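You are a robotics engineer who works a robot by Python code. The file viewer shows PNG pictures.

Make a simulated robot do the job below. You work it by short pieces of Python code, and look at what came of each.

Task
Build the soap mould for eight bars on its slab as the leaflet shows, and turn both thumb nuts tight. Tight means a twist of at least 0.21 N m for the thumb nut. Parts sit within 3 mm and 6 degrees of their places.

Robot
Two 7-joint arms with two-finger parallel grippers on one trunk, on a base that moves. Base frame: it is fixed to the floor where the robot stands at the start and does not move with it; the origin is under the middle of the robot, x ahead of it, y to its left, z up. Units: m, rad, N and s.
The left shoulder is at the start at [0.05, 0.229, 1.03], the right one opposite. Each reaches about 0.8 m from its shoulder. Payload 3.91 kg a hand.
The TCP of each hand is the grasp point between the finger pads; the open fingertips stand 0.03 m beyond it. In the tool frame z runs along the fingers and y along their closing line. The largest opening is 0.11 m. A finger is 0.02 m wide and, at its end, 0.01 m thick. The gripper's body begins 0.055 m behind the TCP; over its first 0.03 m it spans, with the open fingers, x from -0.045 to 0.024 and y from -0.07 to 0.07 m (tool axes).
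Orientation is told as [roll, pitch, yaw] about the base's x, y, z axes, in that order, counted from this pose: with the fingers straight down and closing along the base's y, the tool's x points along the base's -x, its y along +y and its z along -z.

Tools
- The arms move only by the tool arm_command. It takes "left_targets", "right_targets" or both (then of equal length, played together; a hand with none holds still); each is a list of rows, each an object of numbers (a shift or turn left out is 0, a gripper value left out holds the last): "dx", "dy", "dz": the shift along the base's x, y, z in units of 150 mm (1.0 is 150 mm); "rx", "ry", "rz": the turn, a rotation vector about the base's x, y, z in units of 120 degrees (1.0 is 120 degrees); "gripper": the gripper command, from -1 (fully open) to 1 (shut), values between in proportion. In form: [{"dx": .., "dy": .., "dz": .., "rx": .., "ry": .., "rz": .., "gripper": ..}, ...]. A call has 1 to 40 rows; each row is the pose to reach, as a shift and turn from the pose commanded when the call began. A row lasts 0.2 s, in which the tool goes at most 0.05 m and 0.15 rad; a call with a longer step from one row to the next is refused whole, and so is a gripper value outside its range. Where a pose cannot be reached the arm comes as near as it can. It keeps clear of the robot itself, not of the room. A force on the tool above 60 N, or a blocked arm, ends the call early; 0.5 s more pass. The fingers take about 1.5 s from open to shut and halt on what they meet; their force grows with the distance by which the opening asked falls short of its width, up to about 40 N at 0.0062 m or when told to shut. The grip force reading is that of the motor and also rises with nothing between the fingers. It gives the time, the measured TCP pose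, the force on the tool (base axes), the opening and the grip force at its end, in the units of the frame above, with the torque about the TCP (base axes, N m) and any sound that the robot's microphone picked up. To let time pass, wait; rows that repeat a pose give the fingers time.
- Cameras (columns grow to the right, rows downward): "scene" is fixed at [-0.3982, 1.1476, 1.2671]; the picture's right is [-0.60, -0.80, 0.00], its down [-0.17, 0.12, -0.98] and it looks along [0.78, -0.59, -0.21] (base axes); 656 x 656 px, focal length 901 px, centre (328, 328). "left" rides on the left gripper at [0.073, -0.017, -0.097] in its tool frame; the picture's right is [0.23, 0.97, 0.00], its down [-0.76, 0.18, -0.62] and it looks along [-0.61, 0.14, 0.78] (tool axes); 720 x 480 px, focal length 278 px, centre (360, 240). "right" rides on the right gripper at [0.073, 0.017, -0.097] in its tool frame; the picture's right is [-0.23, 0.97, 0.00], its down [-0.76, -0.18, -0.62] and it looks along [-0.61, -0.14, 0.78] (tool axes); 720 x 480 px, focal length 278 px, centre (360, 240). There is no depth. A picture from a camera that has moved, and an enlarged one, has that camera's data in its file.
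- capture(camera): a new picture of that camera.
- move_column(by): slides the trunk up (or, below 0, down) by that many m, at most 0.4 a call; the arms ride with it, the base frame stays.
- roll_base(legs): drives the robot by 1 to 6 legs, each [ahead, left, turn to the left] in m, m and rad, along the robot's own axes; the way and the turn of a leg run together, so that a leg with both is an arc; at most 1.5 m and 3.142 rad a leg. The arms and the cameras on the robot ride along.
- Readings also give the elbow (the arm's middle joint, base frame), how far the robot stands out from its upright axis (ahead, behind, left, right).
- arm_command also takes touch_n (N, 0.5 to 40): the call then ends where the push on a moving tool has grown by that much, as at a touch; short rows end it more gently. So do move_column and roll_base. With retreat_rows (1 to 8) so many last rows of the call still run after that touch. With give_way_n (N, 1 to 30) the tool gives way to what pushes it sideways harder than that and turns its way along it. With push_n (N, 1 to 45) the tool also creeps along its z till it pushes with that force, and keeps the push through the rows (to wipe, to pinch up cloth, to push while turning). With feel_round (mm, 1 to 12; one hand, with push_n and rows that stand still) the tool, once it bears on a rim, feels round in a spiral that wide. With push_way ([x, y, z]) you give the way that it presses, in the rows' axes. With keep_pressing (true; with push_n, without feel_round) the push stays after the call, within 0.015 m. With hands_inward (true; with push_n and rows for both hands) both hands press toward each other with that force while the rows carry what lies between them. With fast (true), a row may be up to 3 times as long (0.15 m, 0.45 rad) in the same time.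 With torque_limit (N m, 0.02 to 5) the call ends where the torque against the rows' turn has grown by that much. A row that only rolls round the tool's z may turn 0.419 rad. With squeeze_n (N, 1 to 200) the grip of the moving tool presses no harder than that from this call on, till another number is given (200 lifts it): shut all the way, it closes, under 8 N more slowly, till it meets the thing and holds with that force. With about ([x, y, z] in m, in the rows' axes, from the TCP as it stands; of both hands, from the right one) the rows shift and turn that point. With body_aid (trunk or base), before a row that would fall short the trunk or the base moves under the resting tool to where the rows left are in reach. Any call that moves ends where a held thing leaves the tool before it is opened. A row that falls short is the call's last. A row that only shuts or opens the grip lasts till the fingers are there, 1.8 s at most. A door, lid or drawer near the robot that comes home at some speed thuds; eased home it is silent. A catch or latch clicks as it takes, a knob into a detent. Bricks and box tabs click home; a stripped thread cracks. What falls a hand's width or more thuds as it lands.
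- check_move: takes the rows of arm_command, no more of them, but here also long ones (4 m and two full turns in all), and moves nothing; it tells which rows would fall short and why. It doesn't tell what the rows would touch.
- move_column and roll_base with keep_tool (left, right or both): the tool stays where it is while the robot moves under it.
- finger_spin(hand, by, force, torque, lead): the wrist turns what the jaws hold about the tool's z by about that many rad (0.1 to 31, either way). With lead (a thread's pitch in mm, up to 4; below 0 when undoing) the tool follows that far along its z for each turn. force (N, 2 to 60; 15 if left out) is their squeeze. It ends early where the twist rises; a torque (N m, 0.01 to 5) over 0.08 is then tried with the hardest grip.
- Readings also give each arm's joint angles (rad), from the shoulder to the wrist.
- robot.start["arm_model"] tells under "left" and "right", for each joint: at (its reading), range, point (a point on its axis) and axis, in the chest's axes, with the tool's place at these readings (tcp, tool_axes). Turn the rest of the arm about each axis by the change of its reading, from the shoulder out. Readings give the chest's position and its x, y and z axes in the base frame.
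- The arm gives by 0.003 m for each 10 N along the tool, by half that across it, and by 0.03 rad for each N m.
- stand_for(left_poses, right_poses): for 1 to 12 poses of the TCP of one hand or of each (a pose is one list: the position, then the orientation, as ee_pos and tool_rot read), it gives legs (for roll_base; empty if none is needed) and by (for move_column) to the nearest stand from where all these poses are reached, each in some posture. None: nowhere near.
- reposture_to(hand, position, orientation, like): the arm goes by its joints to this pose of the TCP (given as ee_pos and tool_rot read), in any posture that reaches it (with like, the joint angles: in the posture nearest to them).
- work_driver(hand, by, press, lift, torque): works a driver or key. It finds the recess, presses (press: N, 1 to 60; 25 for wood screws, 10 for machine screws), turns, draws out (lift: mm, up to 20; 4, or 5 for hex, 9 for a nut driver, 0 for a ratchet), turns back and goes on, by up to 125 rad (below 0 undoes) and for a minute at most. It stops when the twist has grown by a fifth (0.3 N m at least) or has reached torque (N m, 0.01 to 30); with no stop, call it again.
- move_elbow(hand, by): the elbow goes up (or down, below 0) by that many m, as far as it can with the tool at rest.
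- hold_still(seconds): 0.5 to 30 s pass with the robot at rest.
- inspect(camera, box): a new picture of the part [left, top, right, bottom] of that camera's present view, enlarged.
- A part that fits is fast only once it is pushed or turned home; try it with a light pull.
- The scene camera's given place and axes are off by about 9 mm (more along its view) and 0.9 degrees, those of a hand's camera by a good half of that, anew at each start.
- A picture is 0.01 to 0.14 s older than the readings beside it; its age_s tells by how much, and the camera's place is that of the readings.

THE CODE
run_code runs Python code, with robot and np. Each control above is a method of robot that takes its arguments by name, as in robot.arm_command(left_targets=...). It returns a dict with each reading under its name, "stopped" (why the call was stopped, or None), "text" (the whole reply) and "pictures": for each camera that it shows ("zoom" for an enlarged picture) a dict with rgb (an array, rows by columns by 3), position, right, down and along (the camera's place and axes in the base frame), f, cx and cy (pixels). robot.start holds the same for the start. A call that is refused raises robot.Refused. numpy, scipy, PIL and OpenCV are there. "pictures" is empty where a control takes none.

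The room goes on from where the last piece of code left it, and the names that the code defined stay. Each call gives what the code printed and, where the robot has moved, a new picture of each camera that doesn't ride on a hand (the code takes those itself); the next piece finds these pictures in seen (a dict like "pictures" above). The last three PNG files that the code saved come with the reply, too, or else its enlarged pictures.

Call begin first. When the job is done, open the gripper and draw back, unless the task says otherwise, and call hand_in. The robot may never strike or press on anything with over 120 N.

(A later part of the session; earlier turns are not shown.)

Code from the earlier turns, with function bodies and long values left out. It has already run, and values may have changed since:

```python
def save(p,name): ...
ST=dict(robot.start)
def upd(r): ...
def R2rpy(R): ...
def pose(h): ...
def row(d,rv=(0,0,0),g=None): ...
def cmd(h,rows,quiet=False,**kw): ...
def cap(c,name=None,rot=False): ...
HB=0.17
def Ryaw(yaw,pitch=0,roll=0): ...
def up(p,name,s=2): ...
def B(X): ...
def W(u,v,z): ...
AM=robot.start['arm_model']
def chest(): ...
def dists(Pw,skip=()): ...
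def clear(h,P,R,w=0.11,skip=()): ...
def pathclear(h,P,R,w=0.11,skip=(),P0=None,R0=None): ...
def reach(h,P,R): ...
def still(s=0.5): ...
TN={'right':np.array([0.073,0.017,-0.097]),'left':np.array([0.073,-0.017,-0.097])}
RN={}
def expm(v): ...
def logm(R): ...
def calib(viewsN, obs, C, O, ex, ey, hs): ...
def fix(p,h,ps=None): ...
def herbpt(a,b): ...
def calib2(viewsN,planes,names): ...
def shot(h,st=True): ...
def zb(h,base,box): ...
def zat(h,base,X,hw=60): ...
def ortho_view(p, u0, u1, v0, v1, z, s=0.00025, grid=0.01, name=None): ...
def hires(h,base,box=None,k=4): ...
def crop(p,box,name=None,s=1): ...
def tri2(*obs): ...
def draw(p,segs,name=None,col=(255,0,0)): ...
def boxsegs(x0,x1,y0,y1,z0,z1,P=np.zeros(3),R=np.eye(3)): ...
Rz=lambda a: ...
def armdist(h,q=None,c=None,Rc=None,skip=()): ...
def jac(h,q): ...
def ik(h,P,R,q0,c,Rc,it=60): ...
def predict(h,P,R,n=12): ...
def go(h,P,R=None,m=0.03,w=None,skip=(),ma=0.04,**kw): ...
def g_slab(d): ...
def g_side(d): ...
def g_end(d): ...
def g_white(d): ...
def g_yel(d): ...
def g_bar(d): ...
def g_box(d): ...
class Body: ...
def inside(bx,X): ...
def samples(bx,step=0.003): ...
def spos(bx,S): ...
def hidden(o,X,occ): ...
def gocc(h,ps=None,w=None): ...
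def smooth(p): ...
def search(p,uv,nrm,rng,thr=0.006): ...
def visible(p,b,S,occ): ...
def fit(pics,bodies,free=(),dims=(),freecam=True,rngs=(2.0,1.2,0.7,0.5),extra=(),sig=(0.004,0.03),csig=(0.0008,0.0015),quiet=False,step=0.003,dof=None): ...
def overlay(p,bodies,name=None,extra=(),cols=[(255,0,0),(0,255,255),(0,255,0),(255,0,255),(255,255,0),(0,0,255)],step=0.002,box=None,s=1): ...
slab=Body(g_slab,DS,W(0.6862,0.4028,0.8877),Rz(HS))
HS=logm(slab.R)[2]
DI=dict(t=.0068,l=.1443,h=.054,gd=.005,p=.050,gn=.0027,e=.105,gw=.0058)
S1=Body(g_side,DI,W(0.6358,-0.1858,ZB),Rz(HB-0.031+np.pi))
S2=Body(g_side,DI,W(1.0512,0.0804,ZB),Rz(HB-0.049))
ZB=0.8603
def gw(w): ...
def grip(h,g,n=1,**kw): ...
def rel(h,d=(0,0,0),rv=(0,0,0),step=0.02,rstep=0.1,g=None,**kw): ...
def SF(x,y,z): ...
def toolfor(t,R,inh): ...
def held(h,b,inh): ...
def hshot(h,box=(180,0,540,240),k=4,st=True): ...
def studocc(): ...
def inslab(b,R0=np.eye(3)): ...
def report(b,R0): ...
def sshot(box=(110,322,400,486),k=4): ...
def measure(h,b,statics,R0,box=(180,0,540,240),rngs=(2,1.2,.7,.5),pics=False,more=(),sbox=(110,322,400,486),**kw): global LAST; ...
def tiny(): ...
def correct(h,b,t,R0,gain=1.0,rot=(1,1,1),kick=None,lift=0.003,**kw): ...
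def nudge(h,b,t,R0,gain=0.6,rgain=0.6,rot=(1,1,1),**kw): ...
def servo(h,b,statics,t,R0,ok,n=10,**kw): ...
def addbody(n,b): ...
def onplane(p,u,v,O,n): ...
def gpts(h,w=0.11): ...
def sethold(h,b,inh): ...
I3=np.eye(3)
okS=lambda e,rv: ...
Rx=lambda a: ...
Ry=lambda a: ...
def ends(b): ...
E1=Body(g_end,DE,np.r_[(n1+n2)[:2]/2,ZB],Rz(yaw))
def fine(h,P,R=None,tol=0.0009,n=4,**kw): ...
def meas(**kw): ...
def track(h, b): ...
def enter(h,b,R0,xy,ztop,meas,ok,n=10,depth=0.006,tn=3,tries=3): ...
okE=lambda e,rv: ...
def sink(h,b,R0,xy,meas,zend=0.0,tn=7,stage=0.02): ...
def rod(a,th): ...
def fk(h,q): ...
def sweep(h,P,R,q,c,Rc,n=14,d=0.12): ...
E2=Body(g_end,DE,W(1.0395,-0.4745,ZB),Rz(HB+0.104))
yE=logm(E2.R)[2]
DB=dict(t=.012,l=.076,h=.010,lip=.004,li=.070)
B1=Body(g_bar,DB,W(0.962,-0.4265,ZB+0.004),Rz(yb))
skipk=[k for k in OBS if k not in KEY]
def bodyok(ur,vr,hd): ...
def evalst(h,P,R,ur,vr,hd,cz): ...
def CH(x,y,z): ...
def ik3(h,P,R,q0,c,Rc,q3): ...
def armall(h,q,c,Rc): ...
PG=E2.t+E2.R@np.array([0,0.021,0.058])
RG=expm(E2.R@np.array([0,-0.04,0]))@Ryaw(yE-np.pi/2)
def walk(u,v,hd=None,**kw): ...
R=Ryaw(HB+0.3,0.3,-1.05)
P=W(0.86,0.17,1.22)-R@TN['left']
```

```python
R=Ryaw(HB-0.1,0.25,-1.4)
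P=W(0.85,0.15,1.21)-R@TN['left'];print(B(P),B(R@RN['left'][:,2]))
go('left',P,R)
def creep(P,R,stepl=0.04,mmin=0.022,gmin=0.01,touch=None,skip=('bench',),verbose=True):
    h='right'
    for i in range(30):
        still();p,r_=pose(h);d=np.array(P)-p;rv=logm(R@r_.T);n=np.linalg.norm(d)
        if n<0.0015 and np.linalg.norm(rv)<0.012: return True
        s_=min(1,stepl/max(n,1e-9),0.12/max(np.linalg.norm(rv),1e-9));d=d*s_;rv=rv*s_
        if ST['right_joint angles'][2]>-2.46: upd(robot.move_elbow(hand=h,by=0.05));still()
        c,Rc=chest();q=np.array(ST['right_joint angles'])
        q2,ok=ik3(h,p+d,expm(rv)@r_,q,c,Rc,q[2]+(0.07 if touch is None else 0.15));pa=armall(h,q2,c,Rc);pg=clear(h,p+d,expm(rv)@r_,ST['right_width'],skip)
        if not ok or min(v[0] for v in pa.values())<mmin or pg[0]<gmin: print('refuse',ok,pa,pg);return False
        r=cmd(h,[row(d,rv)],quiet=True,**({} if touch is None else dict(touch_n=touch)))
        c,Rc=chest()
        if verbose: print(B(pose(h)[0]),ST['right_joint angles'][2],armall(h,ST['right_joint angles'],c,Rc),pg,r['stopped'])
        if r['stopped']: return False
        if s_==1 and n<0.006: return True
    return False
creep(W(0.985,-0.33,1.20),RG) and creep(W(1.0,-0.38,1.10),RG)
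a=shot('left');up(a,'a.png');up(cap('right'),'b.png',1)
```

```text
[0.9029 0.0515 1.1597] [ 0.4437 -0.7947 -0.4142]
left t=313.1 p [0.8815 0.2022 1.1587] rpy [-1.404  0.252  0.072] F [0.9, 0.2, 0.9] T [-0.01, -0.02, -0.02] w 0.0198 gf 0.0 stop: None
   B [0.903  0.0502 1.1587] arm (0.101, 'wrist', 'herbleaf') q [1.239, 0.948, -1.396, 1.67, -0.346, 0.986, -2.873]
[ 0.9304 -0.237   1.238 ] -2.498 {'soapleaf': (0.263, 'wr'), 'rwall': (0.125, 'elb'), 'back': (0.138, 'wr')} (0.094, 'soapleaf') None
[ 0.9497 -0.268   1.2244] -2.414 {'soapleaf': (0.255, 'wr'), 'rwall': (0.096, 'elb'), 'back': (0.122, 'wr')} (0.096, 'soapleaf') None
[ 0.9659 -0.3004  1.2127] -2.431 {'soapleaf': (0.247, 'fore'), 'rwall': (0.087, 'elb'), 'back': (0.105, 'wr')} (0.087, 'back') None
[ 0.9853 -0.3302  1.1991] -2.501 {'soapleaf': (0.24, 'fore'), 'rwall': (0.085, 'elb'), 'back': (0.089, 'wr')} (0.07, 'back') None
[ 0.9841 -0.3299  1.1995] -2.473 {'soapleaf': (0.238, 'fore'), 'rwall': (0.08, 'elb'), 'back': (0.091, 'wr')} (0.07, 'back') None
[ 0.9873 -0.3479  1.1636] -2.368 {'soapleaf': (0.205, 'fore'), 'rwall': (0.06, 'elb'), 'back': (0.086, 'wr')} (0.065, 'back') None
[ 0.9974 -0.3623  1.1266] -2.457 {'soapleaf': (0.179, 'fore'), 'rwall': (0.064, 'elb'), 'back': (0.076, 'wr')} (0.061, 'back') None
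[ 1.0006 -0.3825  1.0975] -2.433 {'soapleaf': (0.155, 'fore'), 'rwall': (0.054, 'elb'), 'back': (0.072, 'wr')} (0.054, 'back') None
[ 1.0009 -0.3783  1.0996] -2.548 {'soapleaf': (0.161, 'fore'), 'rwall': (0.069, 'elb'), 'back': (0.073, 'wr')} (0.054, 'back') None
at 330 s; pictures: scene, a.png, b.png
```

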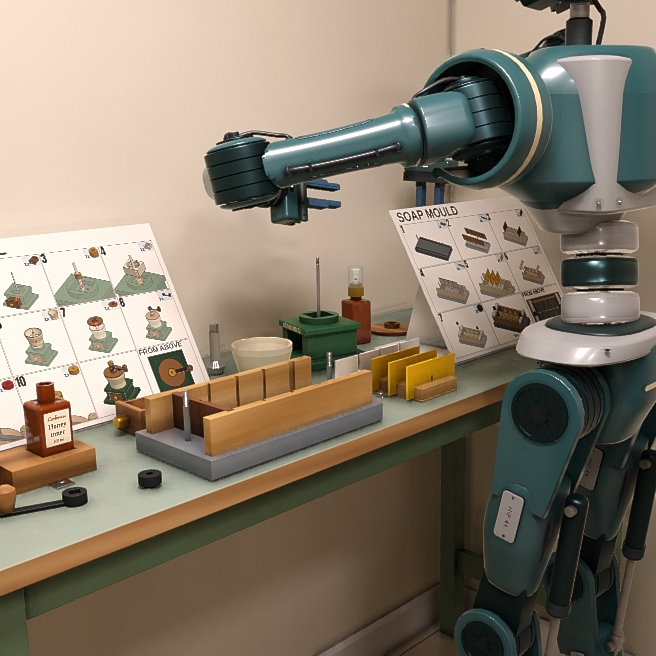

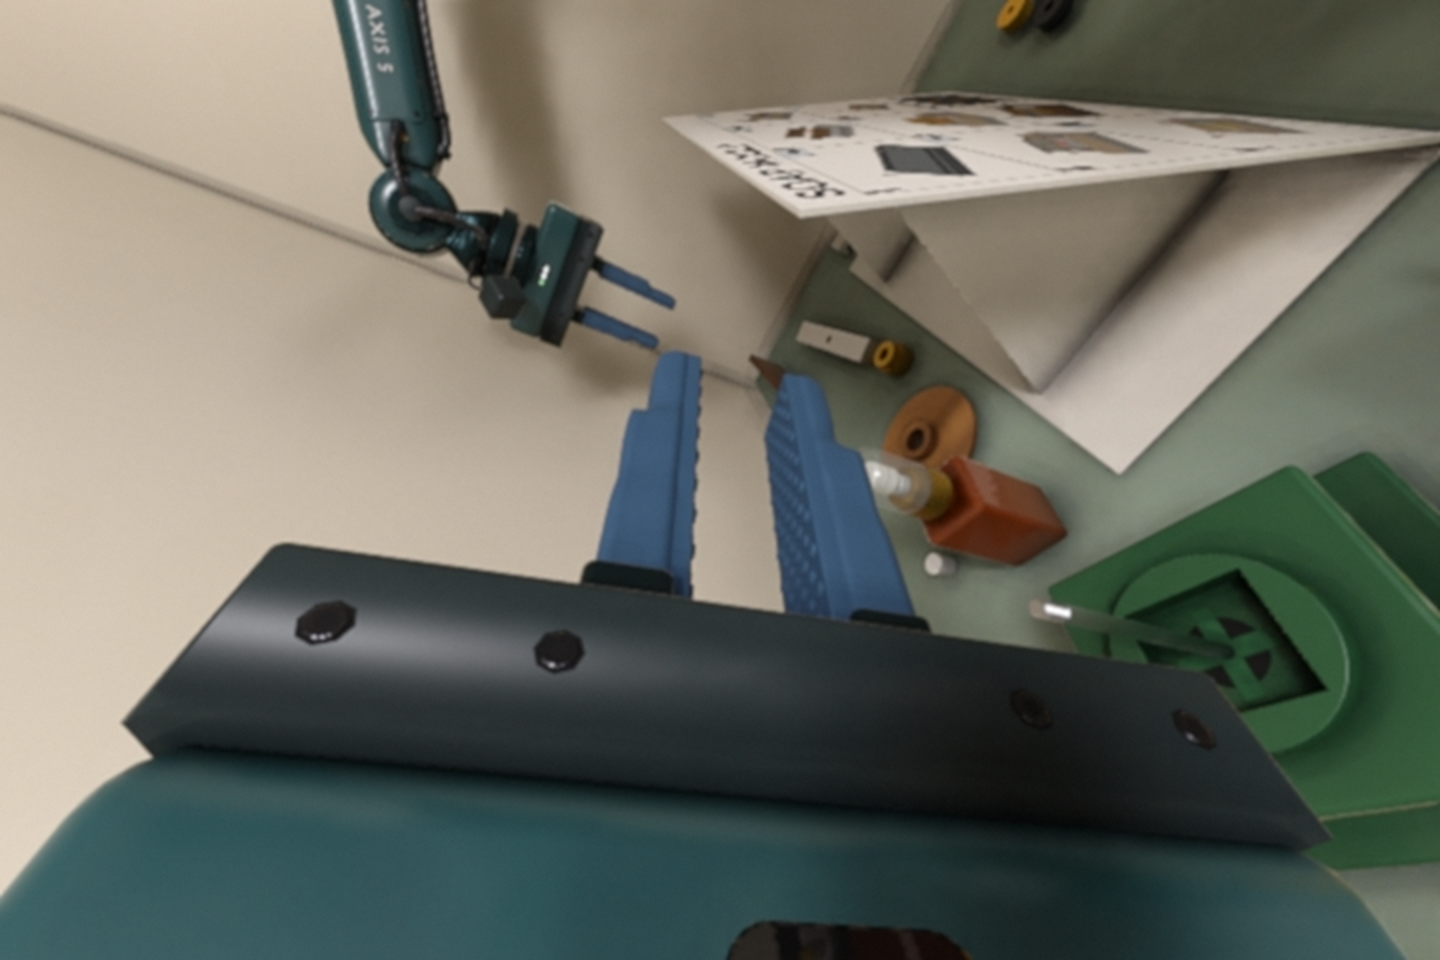

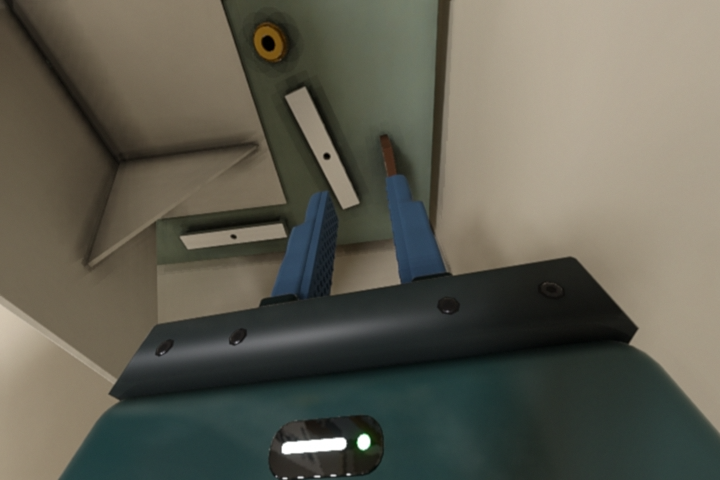

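```python
def armview(name='a.png',box=(130,0,430,200)):
    a=shot('left');z=zb('left',a,list(box));c,Rc=chest();t,Rt,pts,_=fk('right',ST['right_joint angles']);pts=c+pts@Rc.T
    ax=pts[5]-pts[3];ax/=np.linalg.norm(ax);vw=pts[5]-z['position'];n=np.cross(ax,vw);n/=np.linalg.norm(n)
    e=[W(0.856,-0.066,1.126),W(0.849,-0.493,1.126)]
    q=draw(z,[(pts[3]+n*r_,pts[5]+n*r_) for r_ in(-0.043,0,0.043)]+[tuple(e)],name);return z
armview()
a=hshot('right',(150,60,510,260));
B2=Body(g_bar,DB,W(0.803,-0.525,ZB+0.004),Rz(HB+np.pi/2))
fit([a],[B1,B2,E2],free=[0,1,2],dof=[.003,.003,.0005,.001,.001,.02]);
for b in(B1,B2,E2): print(B(b.t),logm(b.R))
overlay(a,[B1,B2,E2],'b.png',s=0.8);A6=a
```

```text
fit n=345 inl=0.79 {0: [158], 1: [123], 2: [64]}
 body 0 moved [-0.6 -0.7 -0.2 -0.1  0.1 -0.3] sd [0.81 0.86 0.44 1.   1.   1.92]
 body 1 moved [-0.6  0.8 -0.1 -0.2  0.  -5.2] sd [0.93 0.9  0.45 0.98 1.   2.55]
 body 2 moved [-0.5  2.2  0.  -0.  -0.1  0.1] sd [0.87 0.88 0.5  1.   0.97 5.82]
 cams [[0.2, 0.5, -0.6, -0.4, -0.5, -0.5]]
[ 0.962  -0.428   0.8641] [-0.0001  0.0001  0.4202]
[ 0.8022 -0.5256  0.8642] [-0.0002 -0.0002  1.7356]
[ 1.0389 -0.472   0.8604] [-0.0001  0.0003  0.2773]
at 331 s; pictures: scene, a.png, b.png
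```

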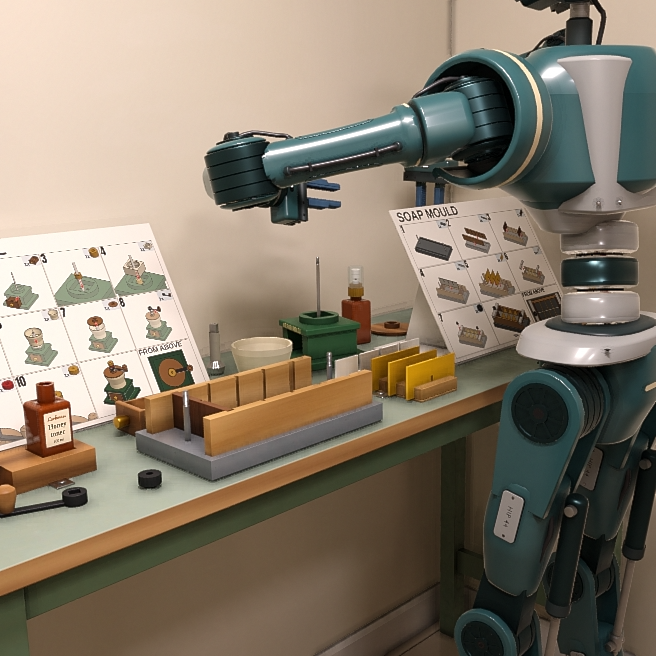

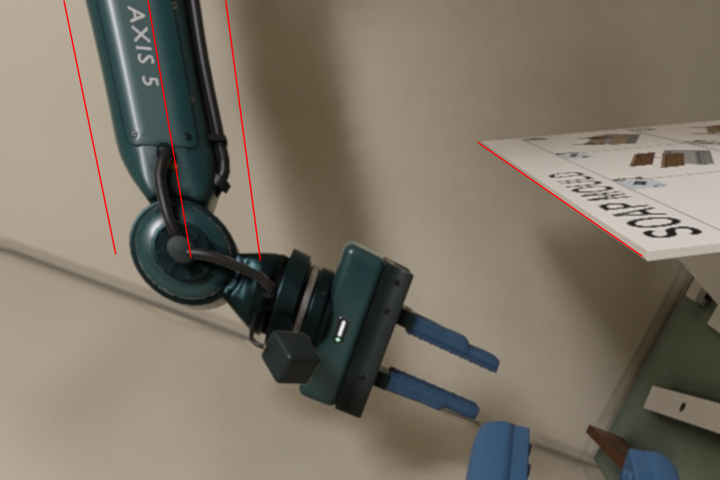

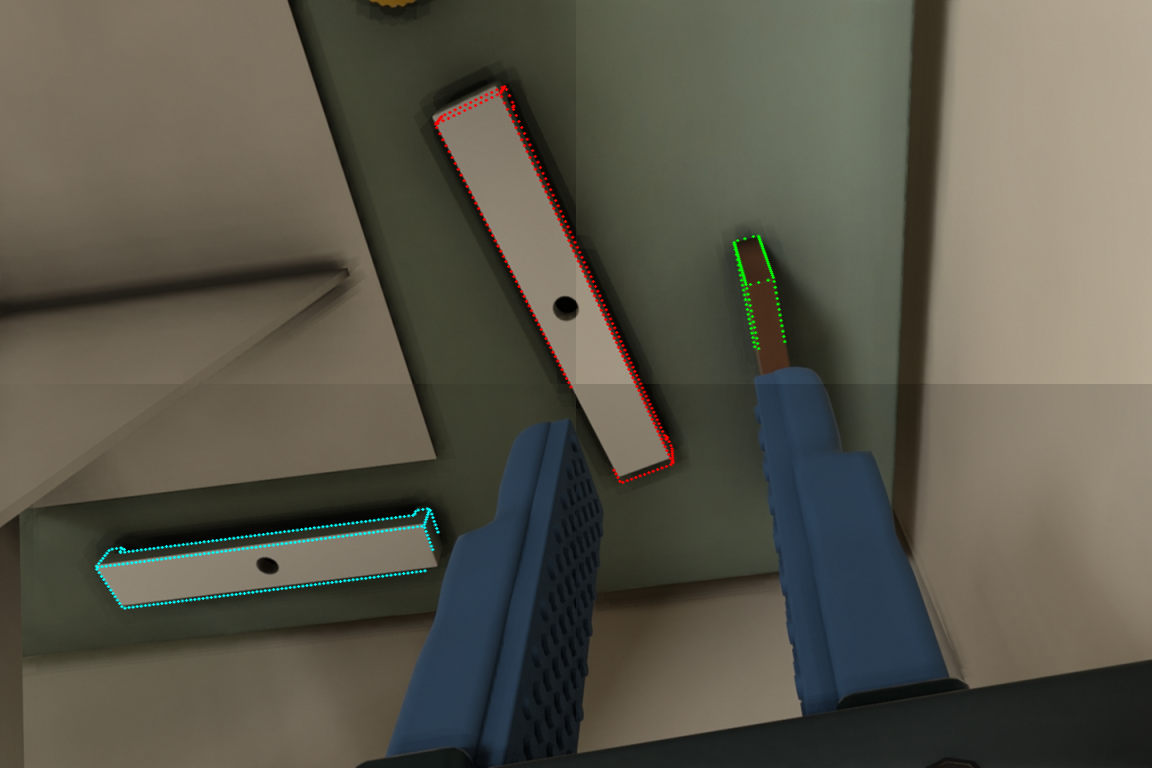

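```python
def armall(h,q,c,Rc):
    t,Rt,pts,_=fk(h,q);pts=c+pts@Rc.T;out={}
    for nm,a,b,r in[('up',pts[1],pts[3],0.052),('elb',pts[3],pts[3],0.068),('fore',pts[3],pts[5],0.035),('wr',pts[5],pts[5],0.042)]:
        d=dists(a+np.outer(np.linspace(0,1,30),b-a),skipk)
        for n in('soapleaf','rwall','back'):
            if n not in out or d[n]-r<out[n][0]: out[n]=(round(d[n]-r,3),nm)
    return out
PG=E2.t+E2.R@np.array([0,0.021,0.056])
creep(W(1.022,-0.43,1.02),RG) and creep(PG+W(-0.002,0,0.045),RG,stepl=0.03)
armview(box=(160,0,460,200))
a=hshot('right');fit([a],[E2],free=[0],freecam=False,dof=[.003,.003,.0003,.001,.001,.02],rngs=(3,2,1,.6));print(B(E2.t),logm(E2.R))
overlay(a,[E2],'b.png',s=0.6);P,R=pose('right');print('plate in tool',R.T@(E2.t-P))
```

```text
[ 1.0082 -0.402   1.0677] -2.412 {'soapleaf': (0.141, 'fore'), 'rwall': (0.052, 'elb'), 'back': (0.066, 'wr')} (0.044, 'back') None
[ 1.0185 -0.4237  1.0361] -2.423 {'soapleaf': (0.118, 'fore'), 'rwall': (0.056, 'elb'), 'back': (0.059, 'wr')} (0.036, 'back') None
[ 1.0217 -0.431   1.021 ] -2.423 {'soapleaf': (0.108, 'fore'), 'rwall': (0.057, 'elb'), 'back': (0.054, 'wr')} (0.032, 'back') None
[ 1.0282 -0.4396  0.9925] -2.367 {'soapleaf': (0.086, 'fore'), 'rwall': (0.062, 'elb'), 'back': (0.046, 'wr')} (0.026, 'back') None
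[ 1.0358 -0.449   0.9635] -2.443 {'soapleaf': (0.07, 'fore'), 'rwall': (0.076, 'elb'), 'back': (0.041, 'wr')} (0.019, 'back') None
[ 1.0359 -0.4512  0.9609] -2.531 {'soapleaf': (0.071, 'fore'), 'rwall': (0.081, 'elb'), 'back': (0.04, 'wr')} (0.019, 'back') None
fit n=157 inl=0.87 {0: [157]}
 body 0 moved [ 0.3 -1.1  0.1  0.  -0.2 -2.8] sd [0.05 0.15 0.28 0.98 0.86 1.12]
[ 1.0393 -0.473   0.8605] [-0.0001  0.0001  0.2746]
plate in tool [-0.0229 -0.003   0.1006]
at 346 s; pictures: scene, a.png, b.png
```

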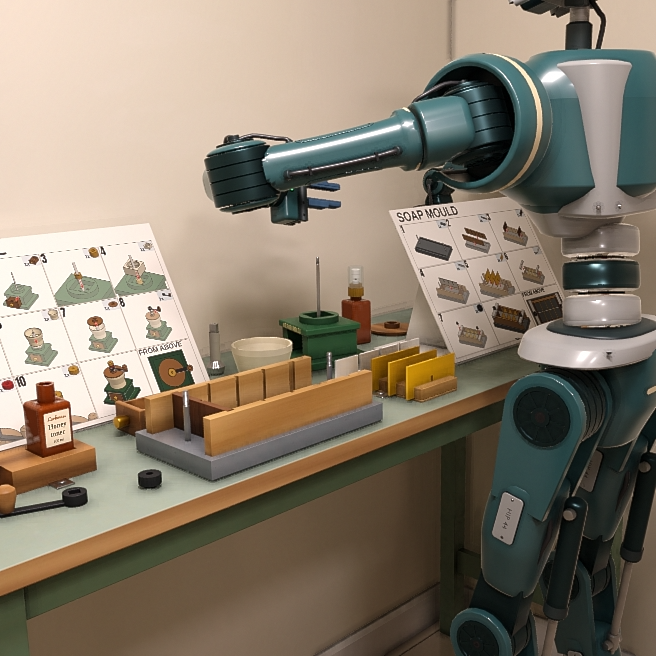

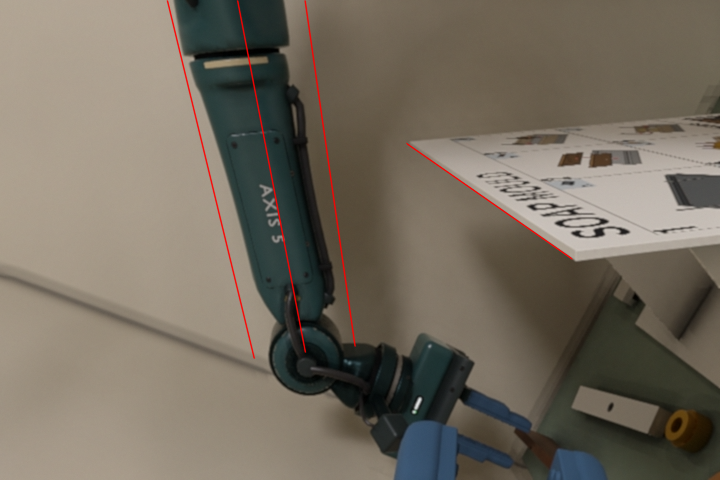

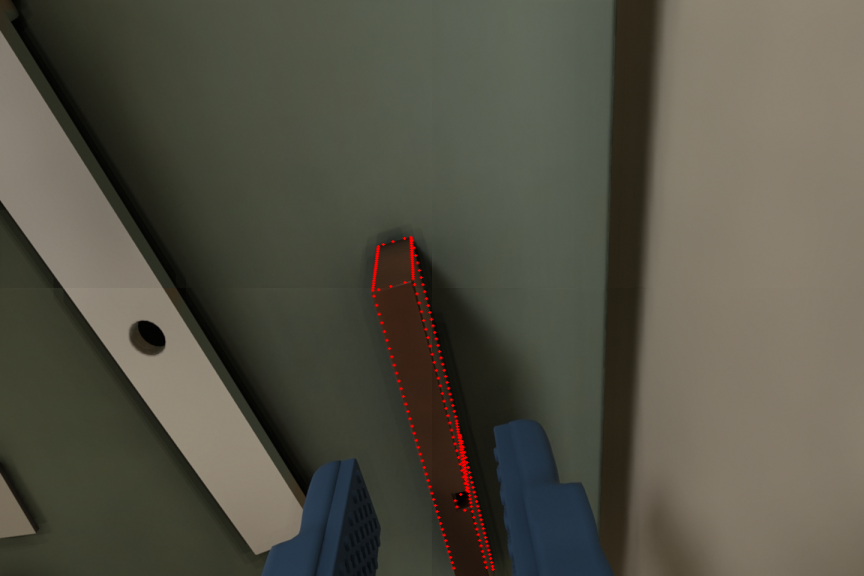

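```python
PG=E2.t+E2.R@np.array([-0.0008,0.021,0.055])
ok=creep(PG,RG,stepl=0.016,touch=5)
if ok:
    armview(box=(160,0,460,200))
    grip('right',1,n=2);still();P,R=pose('right');t=R.T@(E2.t-P);print(t,R.T@E2.R)
    INH=(np.array([t[0],0,t[2]]),np.round(R.T@E2.R));sethold('right',E2,INH)
    creep(P+W(-0.003,0,0.04),R,stepl=0.014)
    up(cap('right'),'b.png',1)
```

```text
[ 1.0351 -0.4511  0.9461] -2.431 {'soapleaf': (0.056, 'fore'), 'rwall': (0.081, 'elb'), 'back': (0.039, 'wr')} (0.017, 'back') None
[ 1.0376 -0.4533  0.93  ] -2.484 {'soapleaf': (0.047, 'fore'), 'rwall': (0.089, 'elb'), 'back': (0.037, 'wr')} (0.017, 'back') None
[ 1.0347 -0.4515  0.9161] -2.417 {'soapleaf': (0.033, 'fore'), 'rwall': (0.086, 'elb'), 'back': (0.043, 'wr')} (0.017, 'back') None
[ 1.036  -0.4512  0.9166] -2.452 {'soapleaf': (0.035, 'fore'), 'rwall': (0.094, 'elb'), 'back': (0.037, 'wr')} (0.017, 'back') None
right t=355.7 p [ 1.0971 -0.2693  0.9165] rpy [ 0.035  0.    -1.294] F [-0.4, -0.1, 0.5] T [0.0, 0.02, 0.0] w 0.0085 gf 39.7 stop: None
[-0.0224 -0.0006  0.056 ] [[-0.0002  1.      0.0021]
 [ 0.9994  0.0002  0.0341]
 [ 0.0341  0.0021 -0.9994]]
[ 1.036  -0.4524  0.9287] -2.499 {'soapleaf': (0.048, 'fore'), 'rwall': (0.092, 'elb'), 'back': (0.039, 'wr')} (0.018, 'back') None
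[ 1.0329 -0.4494  0.9452] -2.443 {'soapleaf': (0.056, 'fore'), 'rwall': (0.082, 'elb'), 'back': (0.04, 'wr')} (0.018, 'back') None
[ 1.0328 -0.4512  0.9537] -2.491 {'soapleaf': (0.066, 'fore'), 'rwall': (0.083, 'elb'), 'back': (0.04, 'wr')} (0.02, 'back') None
[ 1.0333 -0.4532  0.9586] -2.475 {'soapleaf': (0.067, 'fore'), 'rwall': (0.079, 'elb'), 'back': (0.042, 'wr')} (0.02, 'back') None
at 364 s; pictures: scene, a.png, b.png
```

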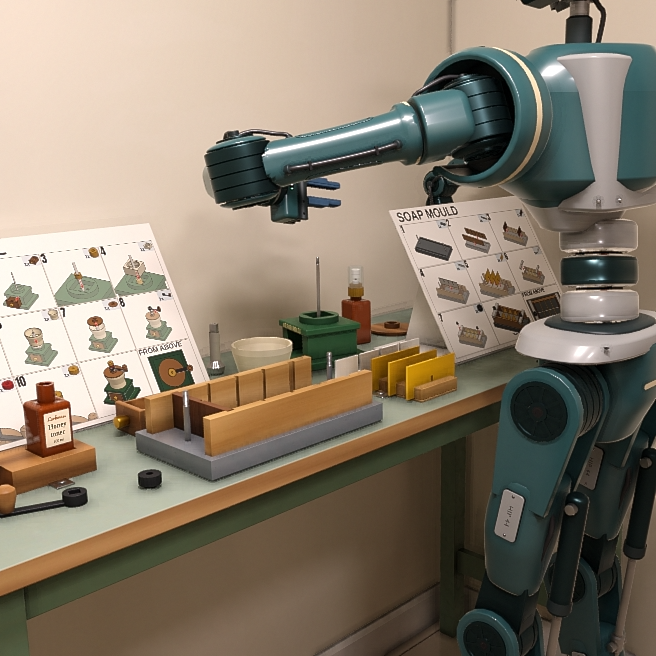

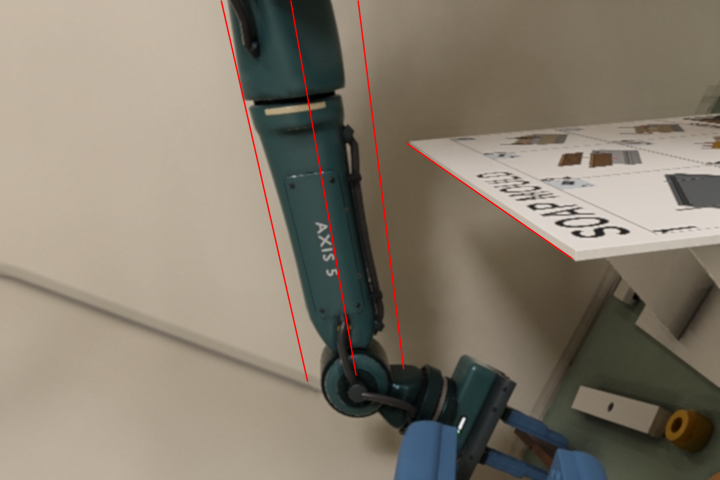

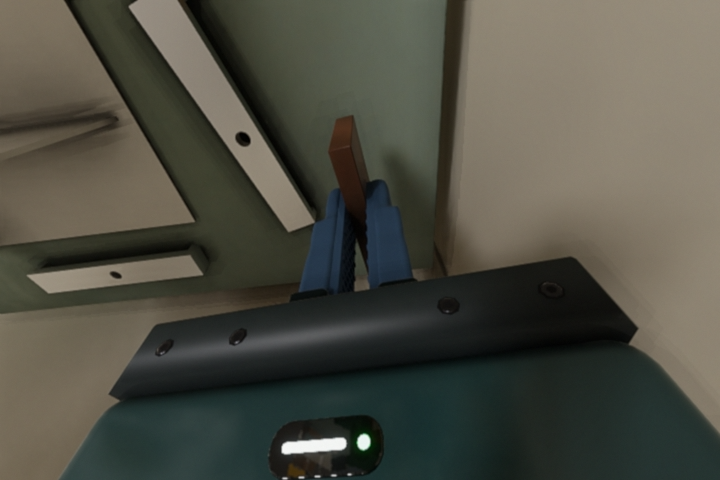

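```python
ok=creep(W(1.015,-0.42,1.03),RG,verbose=False) and creep(W(0.995,-0.35,1.13),RG,verbose=False) and creep(W(0.98,-0.28,1.23),RG,verbose=False) and creep(W(0.90,-0.20,1.25),RG,verbose=False)
print(ok,B(pose('right')[0]))
if ok:
    go('left',W(0.76,0.18,1.18),Ryaw(HB+0.3,0))
    walk(0.33,-0.05)
    walk(0.26,0.385,0.16)
    r=upd(robot.move_column(by=-0.05));still();print(ST['chest position'],ST['right_joint angles'])
```

```text
True [ 0.9015 -0.1979  1.2511]
left t=399.6 p [0.7156 0.3039 1.1802] rpy [0.001 0.004 0.474] F [0.2, 0.1, 0.6] T [0.01, 0.0, -0.01] w 0.0198 gf 0.1 stop: None
   B [0.7567 0.1785 1.1802] arm (0.31, 'wrist', 'soapleaf') q [1.939, 1.143, -1.625, 2.36, -1.26, 1.662, -1.606]
base [ 0.32   -0.0557  0.17  ] None R [ 0.7706 -0.201   1.2497] L [0.6271 0.1767 1.1795]
base [0.2682 0.4029 0.151 ] None R [0.7164 0.2477 1.2511] L [0.578  0.6255 1.1794]
[0.1973, 0.4421, 1.235] [2.625, 0.319, -2.548, 1.714, -0.588, 1.15, -1.019]
at 409 s; pictures: scene
```

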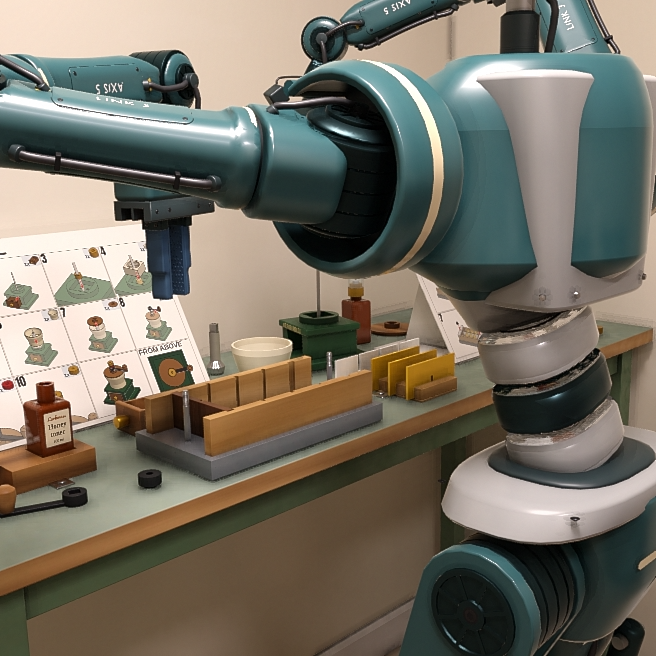

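```python
upd(robot.move_elbow(hand='right',by=-0.12));still()
R0=Rz(np.pi/2);TE=(0.0002,-0.1045)
P,R=toolfor(SF(*TE,0.11),slab.R@R0,INH);print(R2rpy(R))
go('right',P,R,m=0.02)
go('left',SF(0.03,0.06,0.15),Ryaw(HS-0.9,0.0),g=0.95)
P,R=toolfor(SF(*TE,0.055),slab.R@R0,INH)
still();go('right',P,R,m=0.003,step=0.02)
still();held('right',E2,INH);report(E2,R0)
MO=[('left',(20,60,380,300))]
def meas(**kw): return measure('right',E2,[slab,S1,S2,E1],R0,box=(140,0,500,240),more=MO,sbox=(226,310,390,474),**kw)
meas(rngs=(4,3,2,1.2,.7,.5))
for p,n in zip(LAST,'abc'): overlay(p,[slab,S1,S2,E1,E2],n+'.png',extra=studocc(),s=1 if n=='a' else 0.6)
```

```text
[0.     0.     0.1533]
right t=414.2 p [0.6045 0.4055 1.056 ] rpy [0.004 0.003 0.154] F [-1.2, -0.3, 0.2] T [0.02, 0.01, 0.06] w 0.0085 gf 40.0 stop: None
   B [0.6644 0.2974 1.056 ] arm (0.246, 'wrist', 'studR') q [1.799, 0.585, -1.803, 1.967, -1.429, 1.4, -1.798]
left t=417.6 p [0.6277 0.5763 1.0403] rpy [ 0.001  0.001 -0.747] F [-0.8, 0.0, -0.3] T [-0.01, 0.0, -0.02] w 0.0036 gf 0.0 stop: None
   B [0.7162 0.4618 1.0403] arm (0.186, 'elbow', 'post') q [1.632, 0.454, -1.682, 1.719, -1.527, 1.478, -2.779]
right t=419.1 p [0.6012 0.4065 0.9974] rpy [-0.004 -0.003  0.154] F [-0.2, -0.5, 0.5] T [0.01, -0.01, 0.0] w 0.0085 gf 40.0 stop: None
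   B [0.6613 0.2989 0.9974] arm (0.19, 'wrist', 'studR') q [1.686, 0.555, -1.876, 1.957, -1.576, 1.309, -1.756]
in slab: t(mm) [  -1.17 -104.56   54.21] rv(mrad) [-4.  -3.   0.7]
fit n=2004 inl=0.90 {0: [208, 198, 288], 1: [194, 30, 193], 2: [268, 113, 199], 3: [0, 0, 6], 4: [91, 59, 157]}
 body 4 moved [ 1.   0.2  0.9 -2.1 13.3 -0.1] sd [0.11 0.07 0.08 1.53 2.73 1.8 ]
 cams [[1.5, -0.5, -0.7, -1.2, 1.5, 0.5], [0.4, 0.2, -1.4, -1.6, -0.6, 0.7], [-0.2, -0.1, -0.2, -0.1, -0.1, 0.2]]
in slab: t(mm) [  -1.37 -103.56   55.07] rv(mrad) [-17.3  -5.1   0.6]
at 420 s; pictures: scene, a.png, b.png, c.png
```

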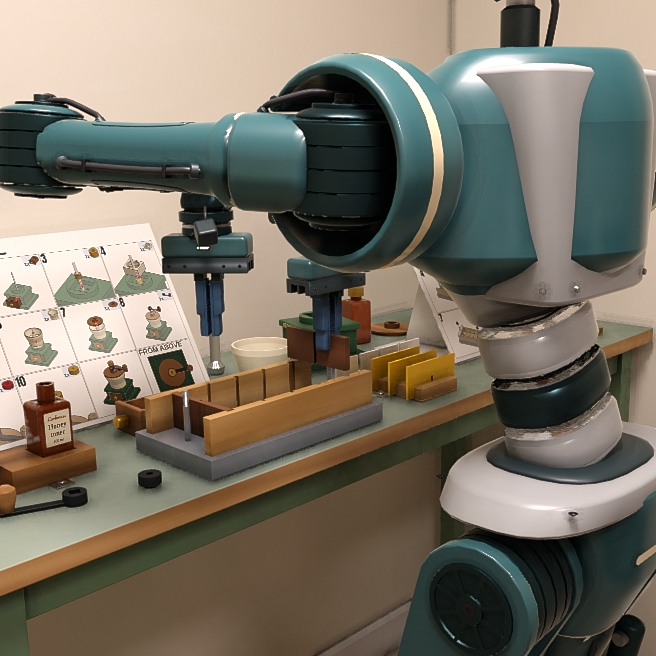

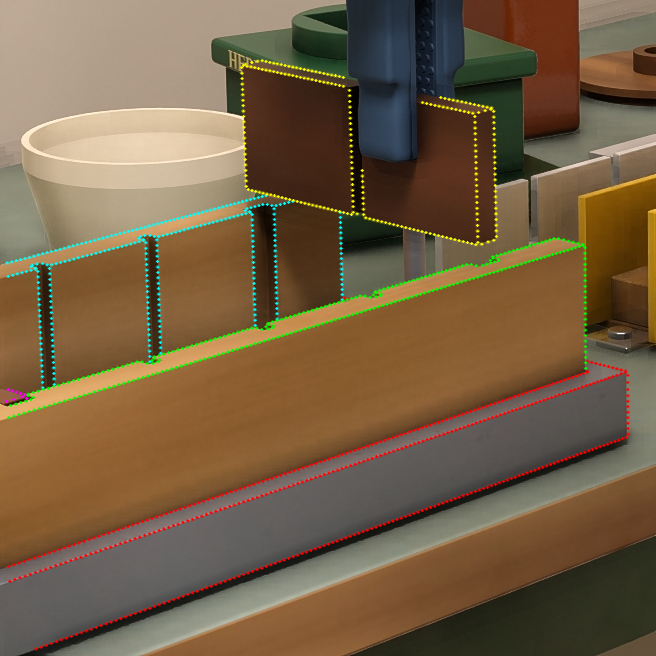

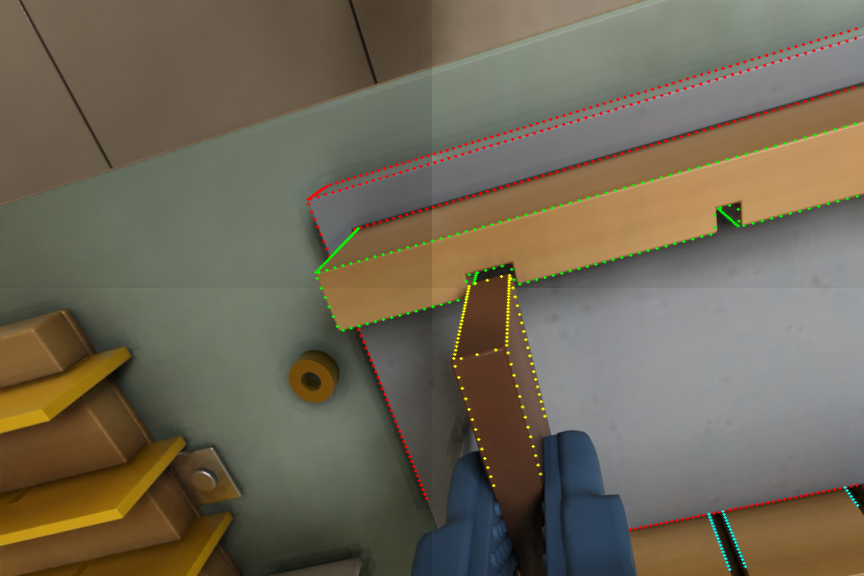

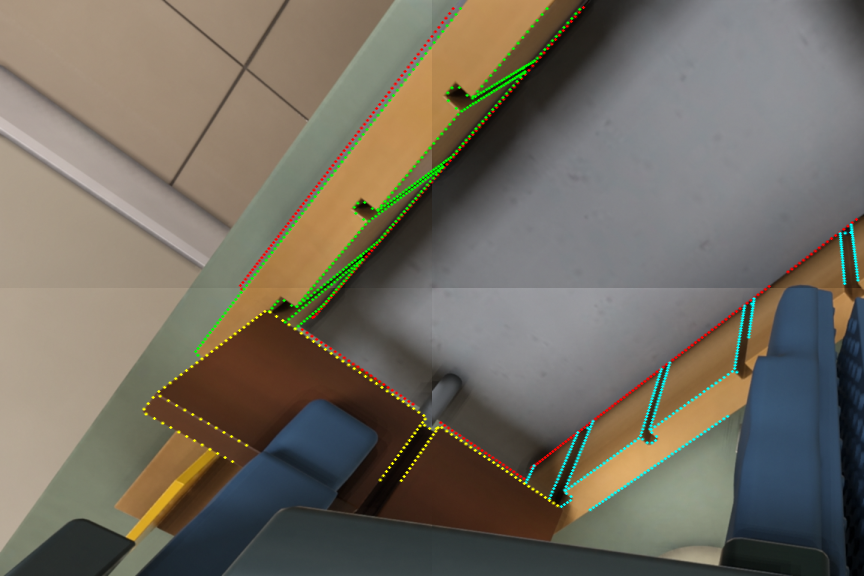

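```python
fit(LAST,[slab,S1,S2,E1,E2],free=[1,2,4],extra=studocc(),rngs=(1.2,.7,.5),quiet=True);report(S1,Rz(np.pi));report(S2,I3);report(E2,R0)
def loc(b,p): return slab.R.T@(b.t+b.R@np.array(p)-slab.t)
g1=loc(S1,[DI['t']-DI['gd'],DI['e'],DI['h']]);g2=loc(S2,[DI['t']-DI['gd'],-DI['e'],DI['h']]);print(g1,g2);TE=tuple((g1+g2)[:2]/2)
good=enter('right',E2,R0,TE,0.047,meas,okE);print(good)
def sink(h,b,R0,xy,meas,zend=0.0,tn=7,stage=0.02):
    for k in range(7):
        t,rv=inslab(b,R0)
        if t[2]<zend+0.001 and k>0 and r['stopped']: return True
        dz=t[2]-zend;dz=stage if dz>stage+0.005 else dz+0.005
        b.ref=pose(h)
        lat=(np.array(xy)-t[:2])*0.5
        r=rel(h,slab.R@np.array([lat[0],lat[1],-dz]),step=0.002,touch_n=tn);still();track(h,b)
        meas(quiet=True,rngs=(3,2,1.2,.7,.5))
    return False
if good: good=sink('right',E2,R0,TE,meas);print(good)
overlay(LAST[0],[slab,S1,S2,E1,E2],'a.png',extra=studocc());
```

```text
in slab: t(mm) [62.01  0.42 -7.7 ] rv(mrad) [-0.4 -1.  -2.1]
in slab: t(mm) [-62.24   0.54  -7.7 ] rv(mrad) [-0.2 -5.2  0.9]
in slab: t(mm) [  -1.23 -103.73   55.04] rv(mrad) [-18.6  -4.4  -0. ]
[ 0.0597 -0.1045  0.047 ] [-0.0604 -0.1044  0.047 ]
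in slab: t(mm) [  -0.78 -104.14   48.62] rv(mrad) [-5.4  3.6 -1.3]
right t=423.4 p [0.6019 0.4055 0.9845] rpy [0.002 0.004 0.153] F [-0.3, 0.3, -0.1] T [0.03, 0.0, -0.02] w 0.0085 gf 39.6 stop: None
in slab: t(mm) [  -0.88 -105.3    41.44] rv(mrad) [-16.1   1.4   0.4]
True
right t=427.1 p [0.6043 0.4062 0.9661] rpy [ 0.007 -0.001  0.153] F [0.5, 0.1, -1.1] T [0.0, -0.01, 0.03] w 0.0085 gf 39.6 stop: None
in slab: t(mm) [  -0.08 -104.54   21.48] rv(mrad) [-11.3  -4.1  -0.9]
right t=431.5 p [0.6026 0.4047 0.9434] rpy [ 0.007 -0.001  0.153] F [0.4, -0.3, 1.0] T [-0.04, -0.01, 0.04] w 0.0085 gf 39.7 stop: stopped in row 14 (right hand): the force on the tool changed by as much as was asked; the commanded pose now lies on the row's line, as far along as the tool got
in slab: t(mm) [  -0.98 -104.88    0.39] rv(mrad) [-7.8 -3.5  0.9]
True
at 432 s; pictures: scene, a.png
```

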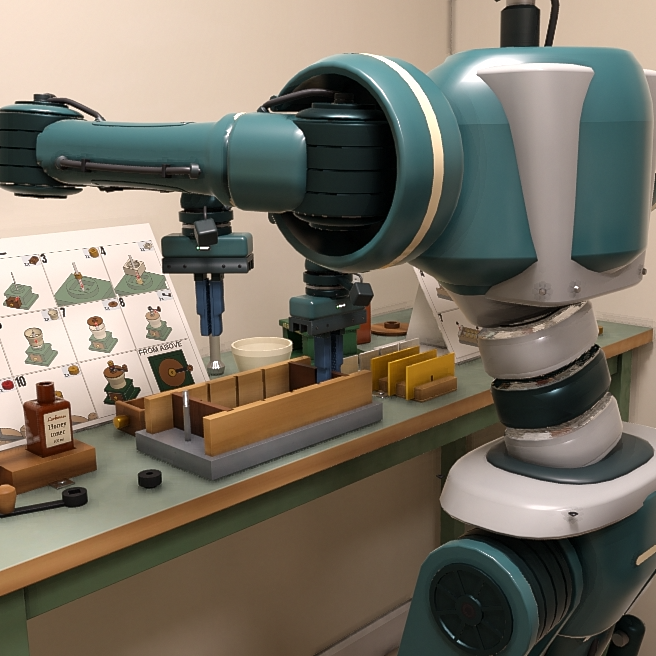

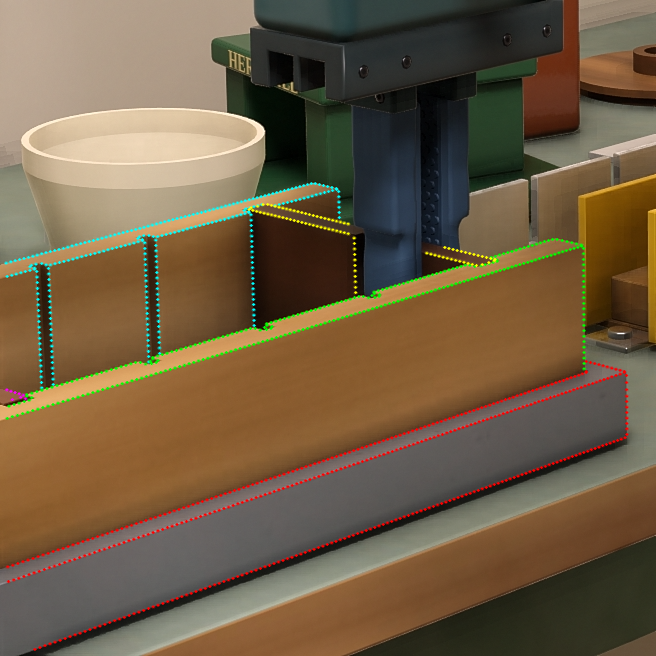

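```python
rel('right',slab.R@np.array([0.001,0,0.0002]),step=0.0005,touch_n=4);still()
grip('right',gw(0.02),n=2);rel('right',[0,0,0.10],step=0.015);sethold('right',None,None)
go('right',W(0.72,0.10,1.03),Ryaw(HS+0.1,0.1),g=-1)
go('left',SF(0.05,0.0,0.17),Ryaw(HS-0.15,0.25))
a=hshot('left',(90,0,630,240));s=sshot()
ALL=[slab,S1,S2,E1,E2]
fit([s,a],ALL,free=[1,2,3,4],extra=studocc(),quiet=True);report(S1,Rz(np.pi));report(S2,I3);report(E1,Rz(-np.pi/2));report(E2,Rz(np.pi/2))
addbody('E2',E2)
overlay(a,ALL,'a.png',extra=studocc(),s=0.6)
K=hshot('right',(90,0,630,240));Ks=sshot((315,300,479,464));save(crop(K,[0,0,2160,960],s=0.7),'b.png')
```

```text
right t=433.2 p [0.6044 0.4059 0.9432] rpy [0.007 0.001 0.153] F [-0.2, 0.4, -0.3] T [-0.01, 0.03, 0.01] w 0.0085 gf 40.4 stop: None
right t=434.9 p [0.6044 0.4058 0.9432] rpy [0.007 0.001 0.153] F [-0.5, 0.1, 0.4] T [-0.02, -0.02, 0.0] w 0.0198 gf 0.0 stop: None
right t=436.9 p [0.6034 0.406  1.0456] rpy [0.007 0.001 0.153] F [-0.1, -0.6, 0.5] T [0.02, -0.01, 0.02] w 0.0198 gf 0.1 stop: None
right t=438.6 p [0.6907 0.217  1.0277] rpy [-0.003  0.1    0.255] F [-0.1, 0.4, 0.3] T [-0.01, 0.02, 0.01] w 0.1097 gf 0.1 stop: None
   B [0.7175 0.097  1.0277] arm (0.173, 'wrist', 'soapleaf') q [1.7, 0.976, -1.834, 1.712, -1.466, 1.489, -2.531]
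left t=440.5 p [0.6573 0.5215 1.0569] rpy [-0.001  0.253  0.003] F [0.6, -0.5, -1.2] T [0.01, 0.02, 0.01] w 0.0036 gf 0.1 stop: None
   B [0.7361 0.4028 1.0569] arm (0.185, 'elbow', 'post') q [1.618, 0.162, -1.656, 1.258, -1.297, 1.656, -2.194]
in slab: t(mm) [61.89  0.44 -7.65] rv(mrad) [-0.6 -2.7 -2.6]
in slab: t(mm) [-62.67   0.52  -7.55] rv(mrad) [-0.6 -2.   0.3]
in slab: t(mm) [  0.49 105.6    0.18] rv(mrad) [ 3.3 -0.8 -4.8]
in slab: t(mm) [  -0.3  -104.61    0.24] rv(mrad) [-4.6 -1.3  0.1]
at 441 s; pictures: scene, a.png, b.png
```

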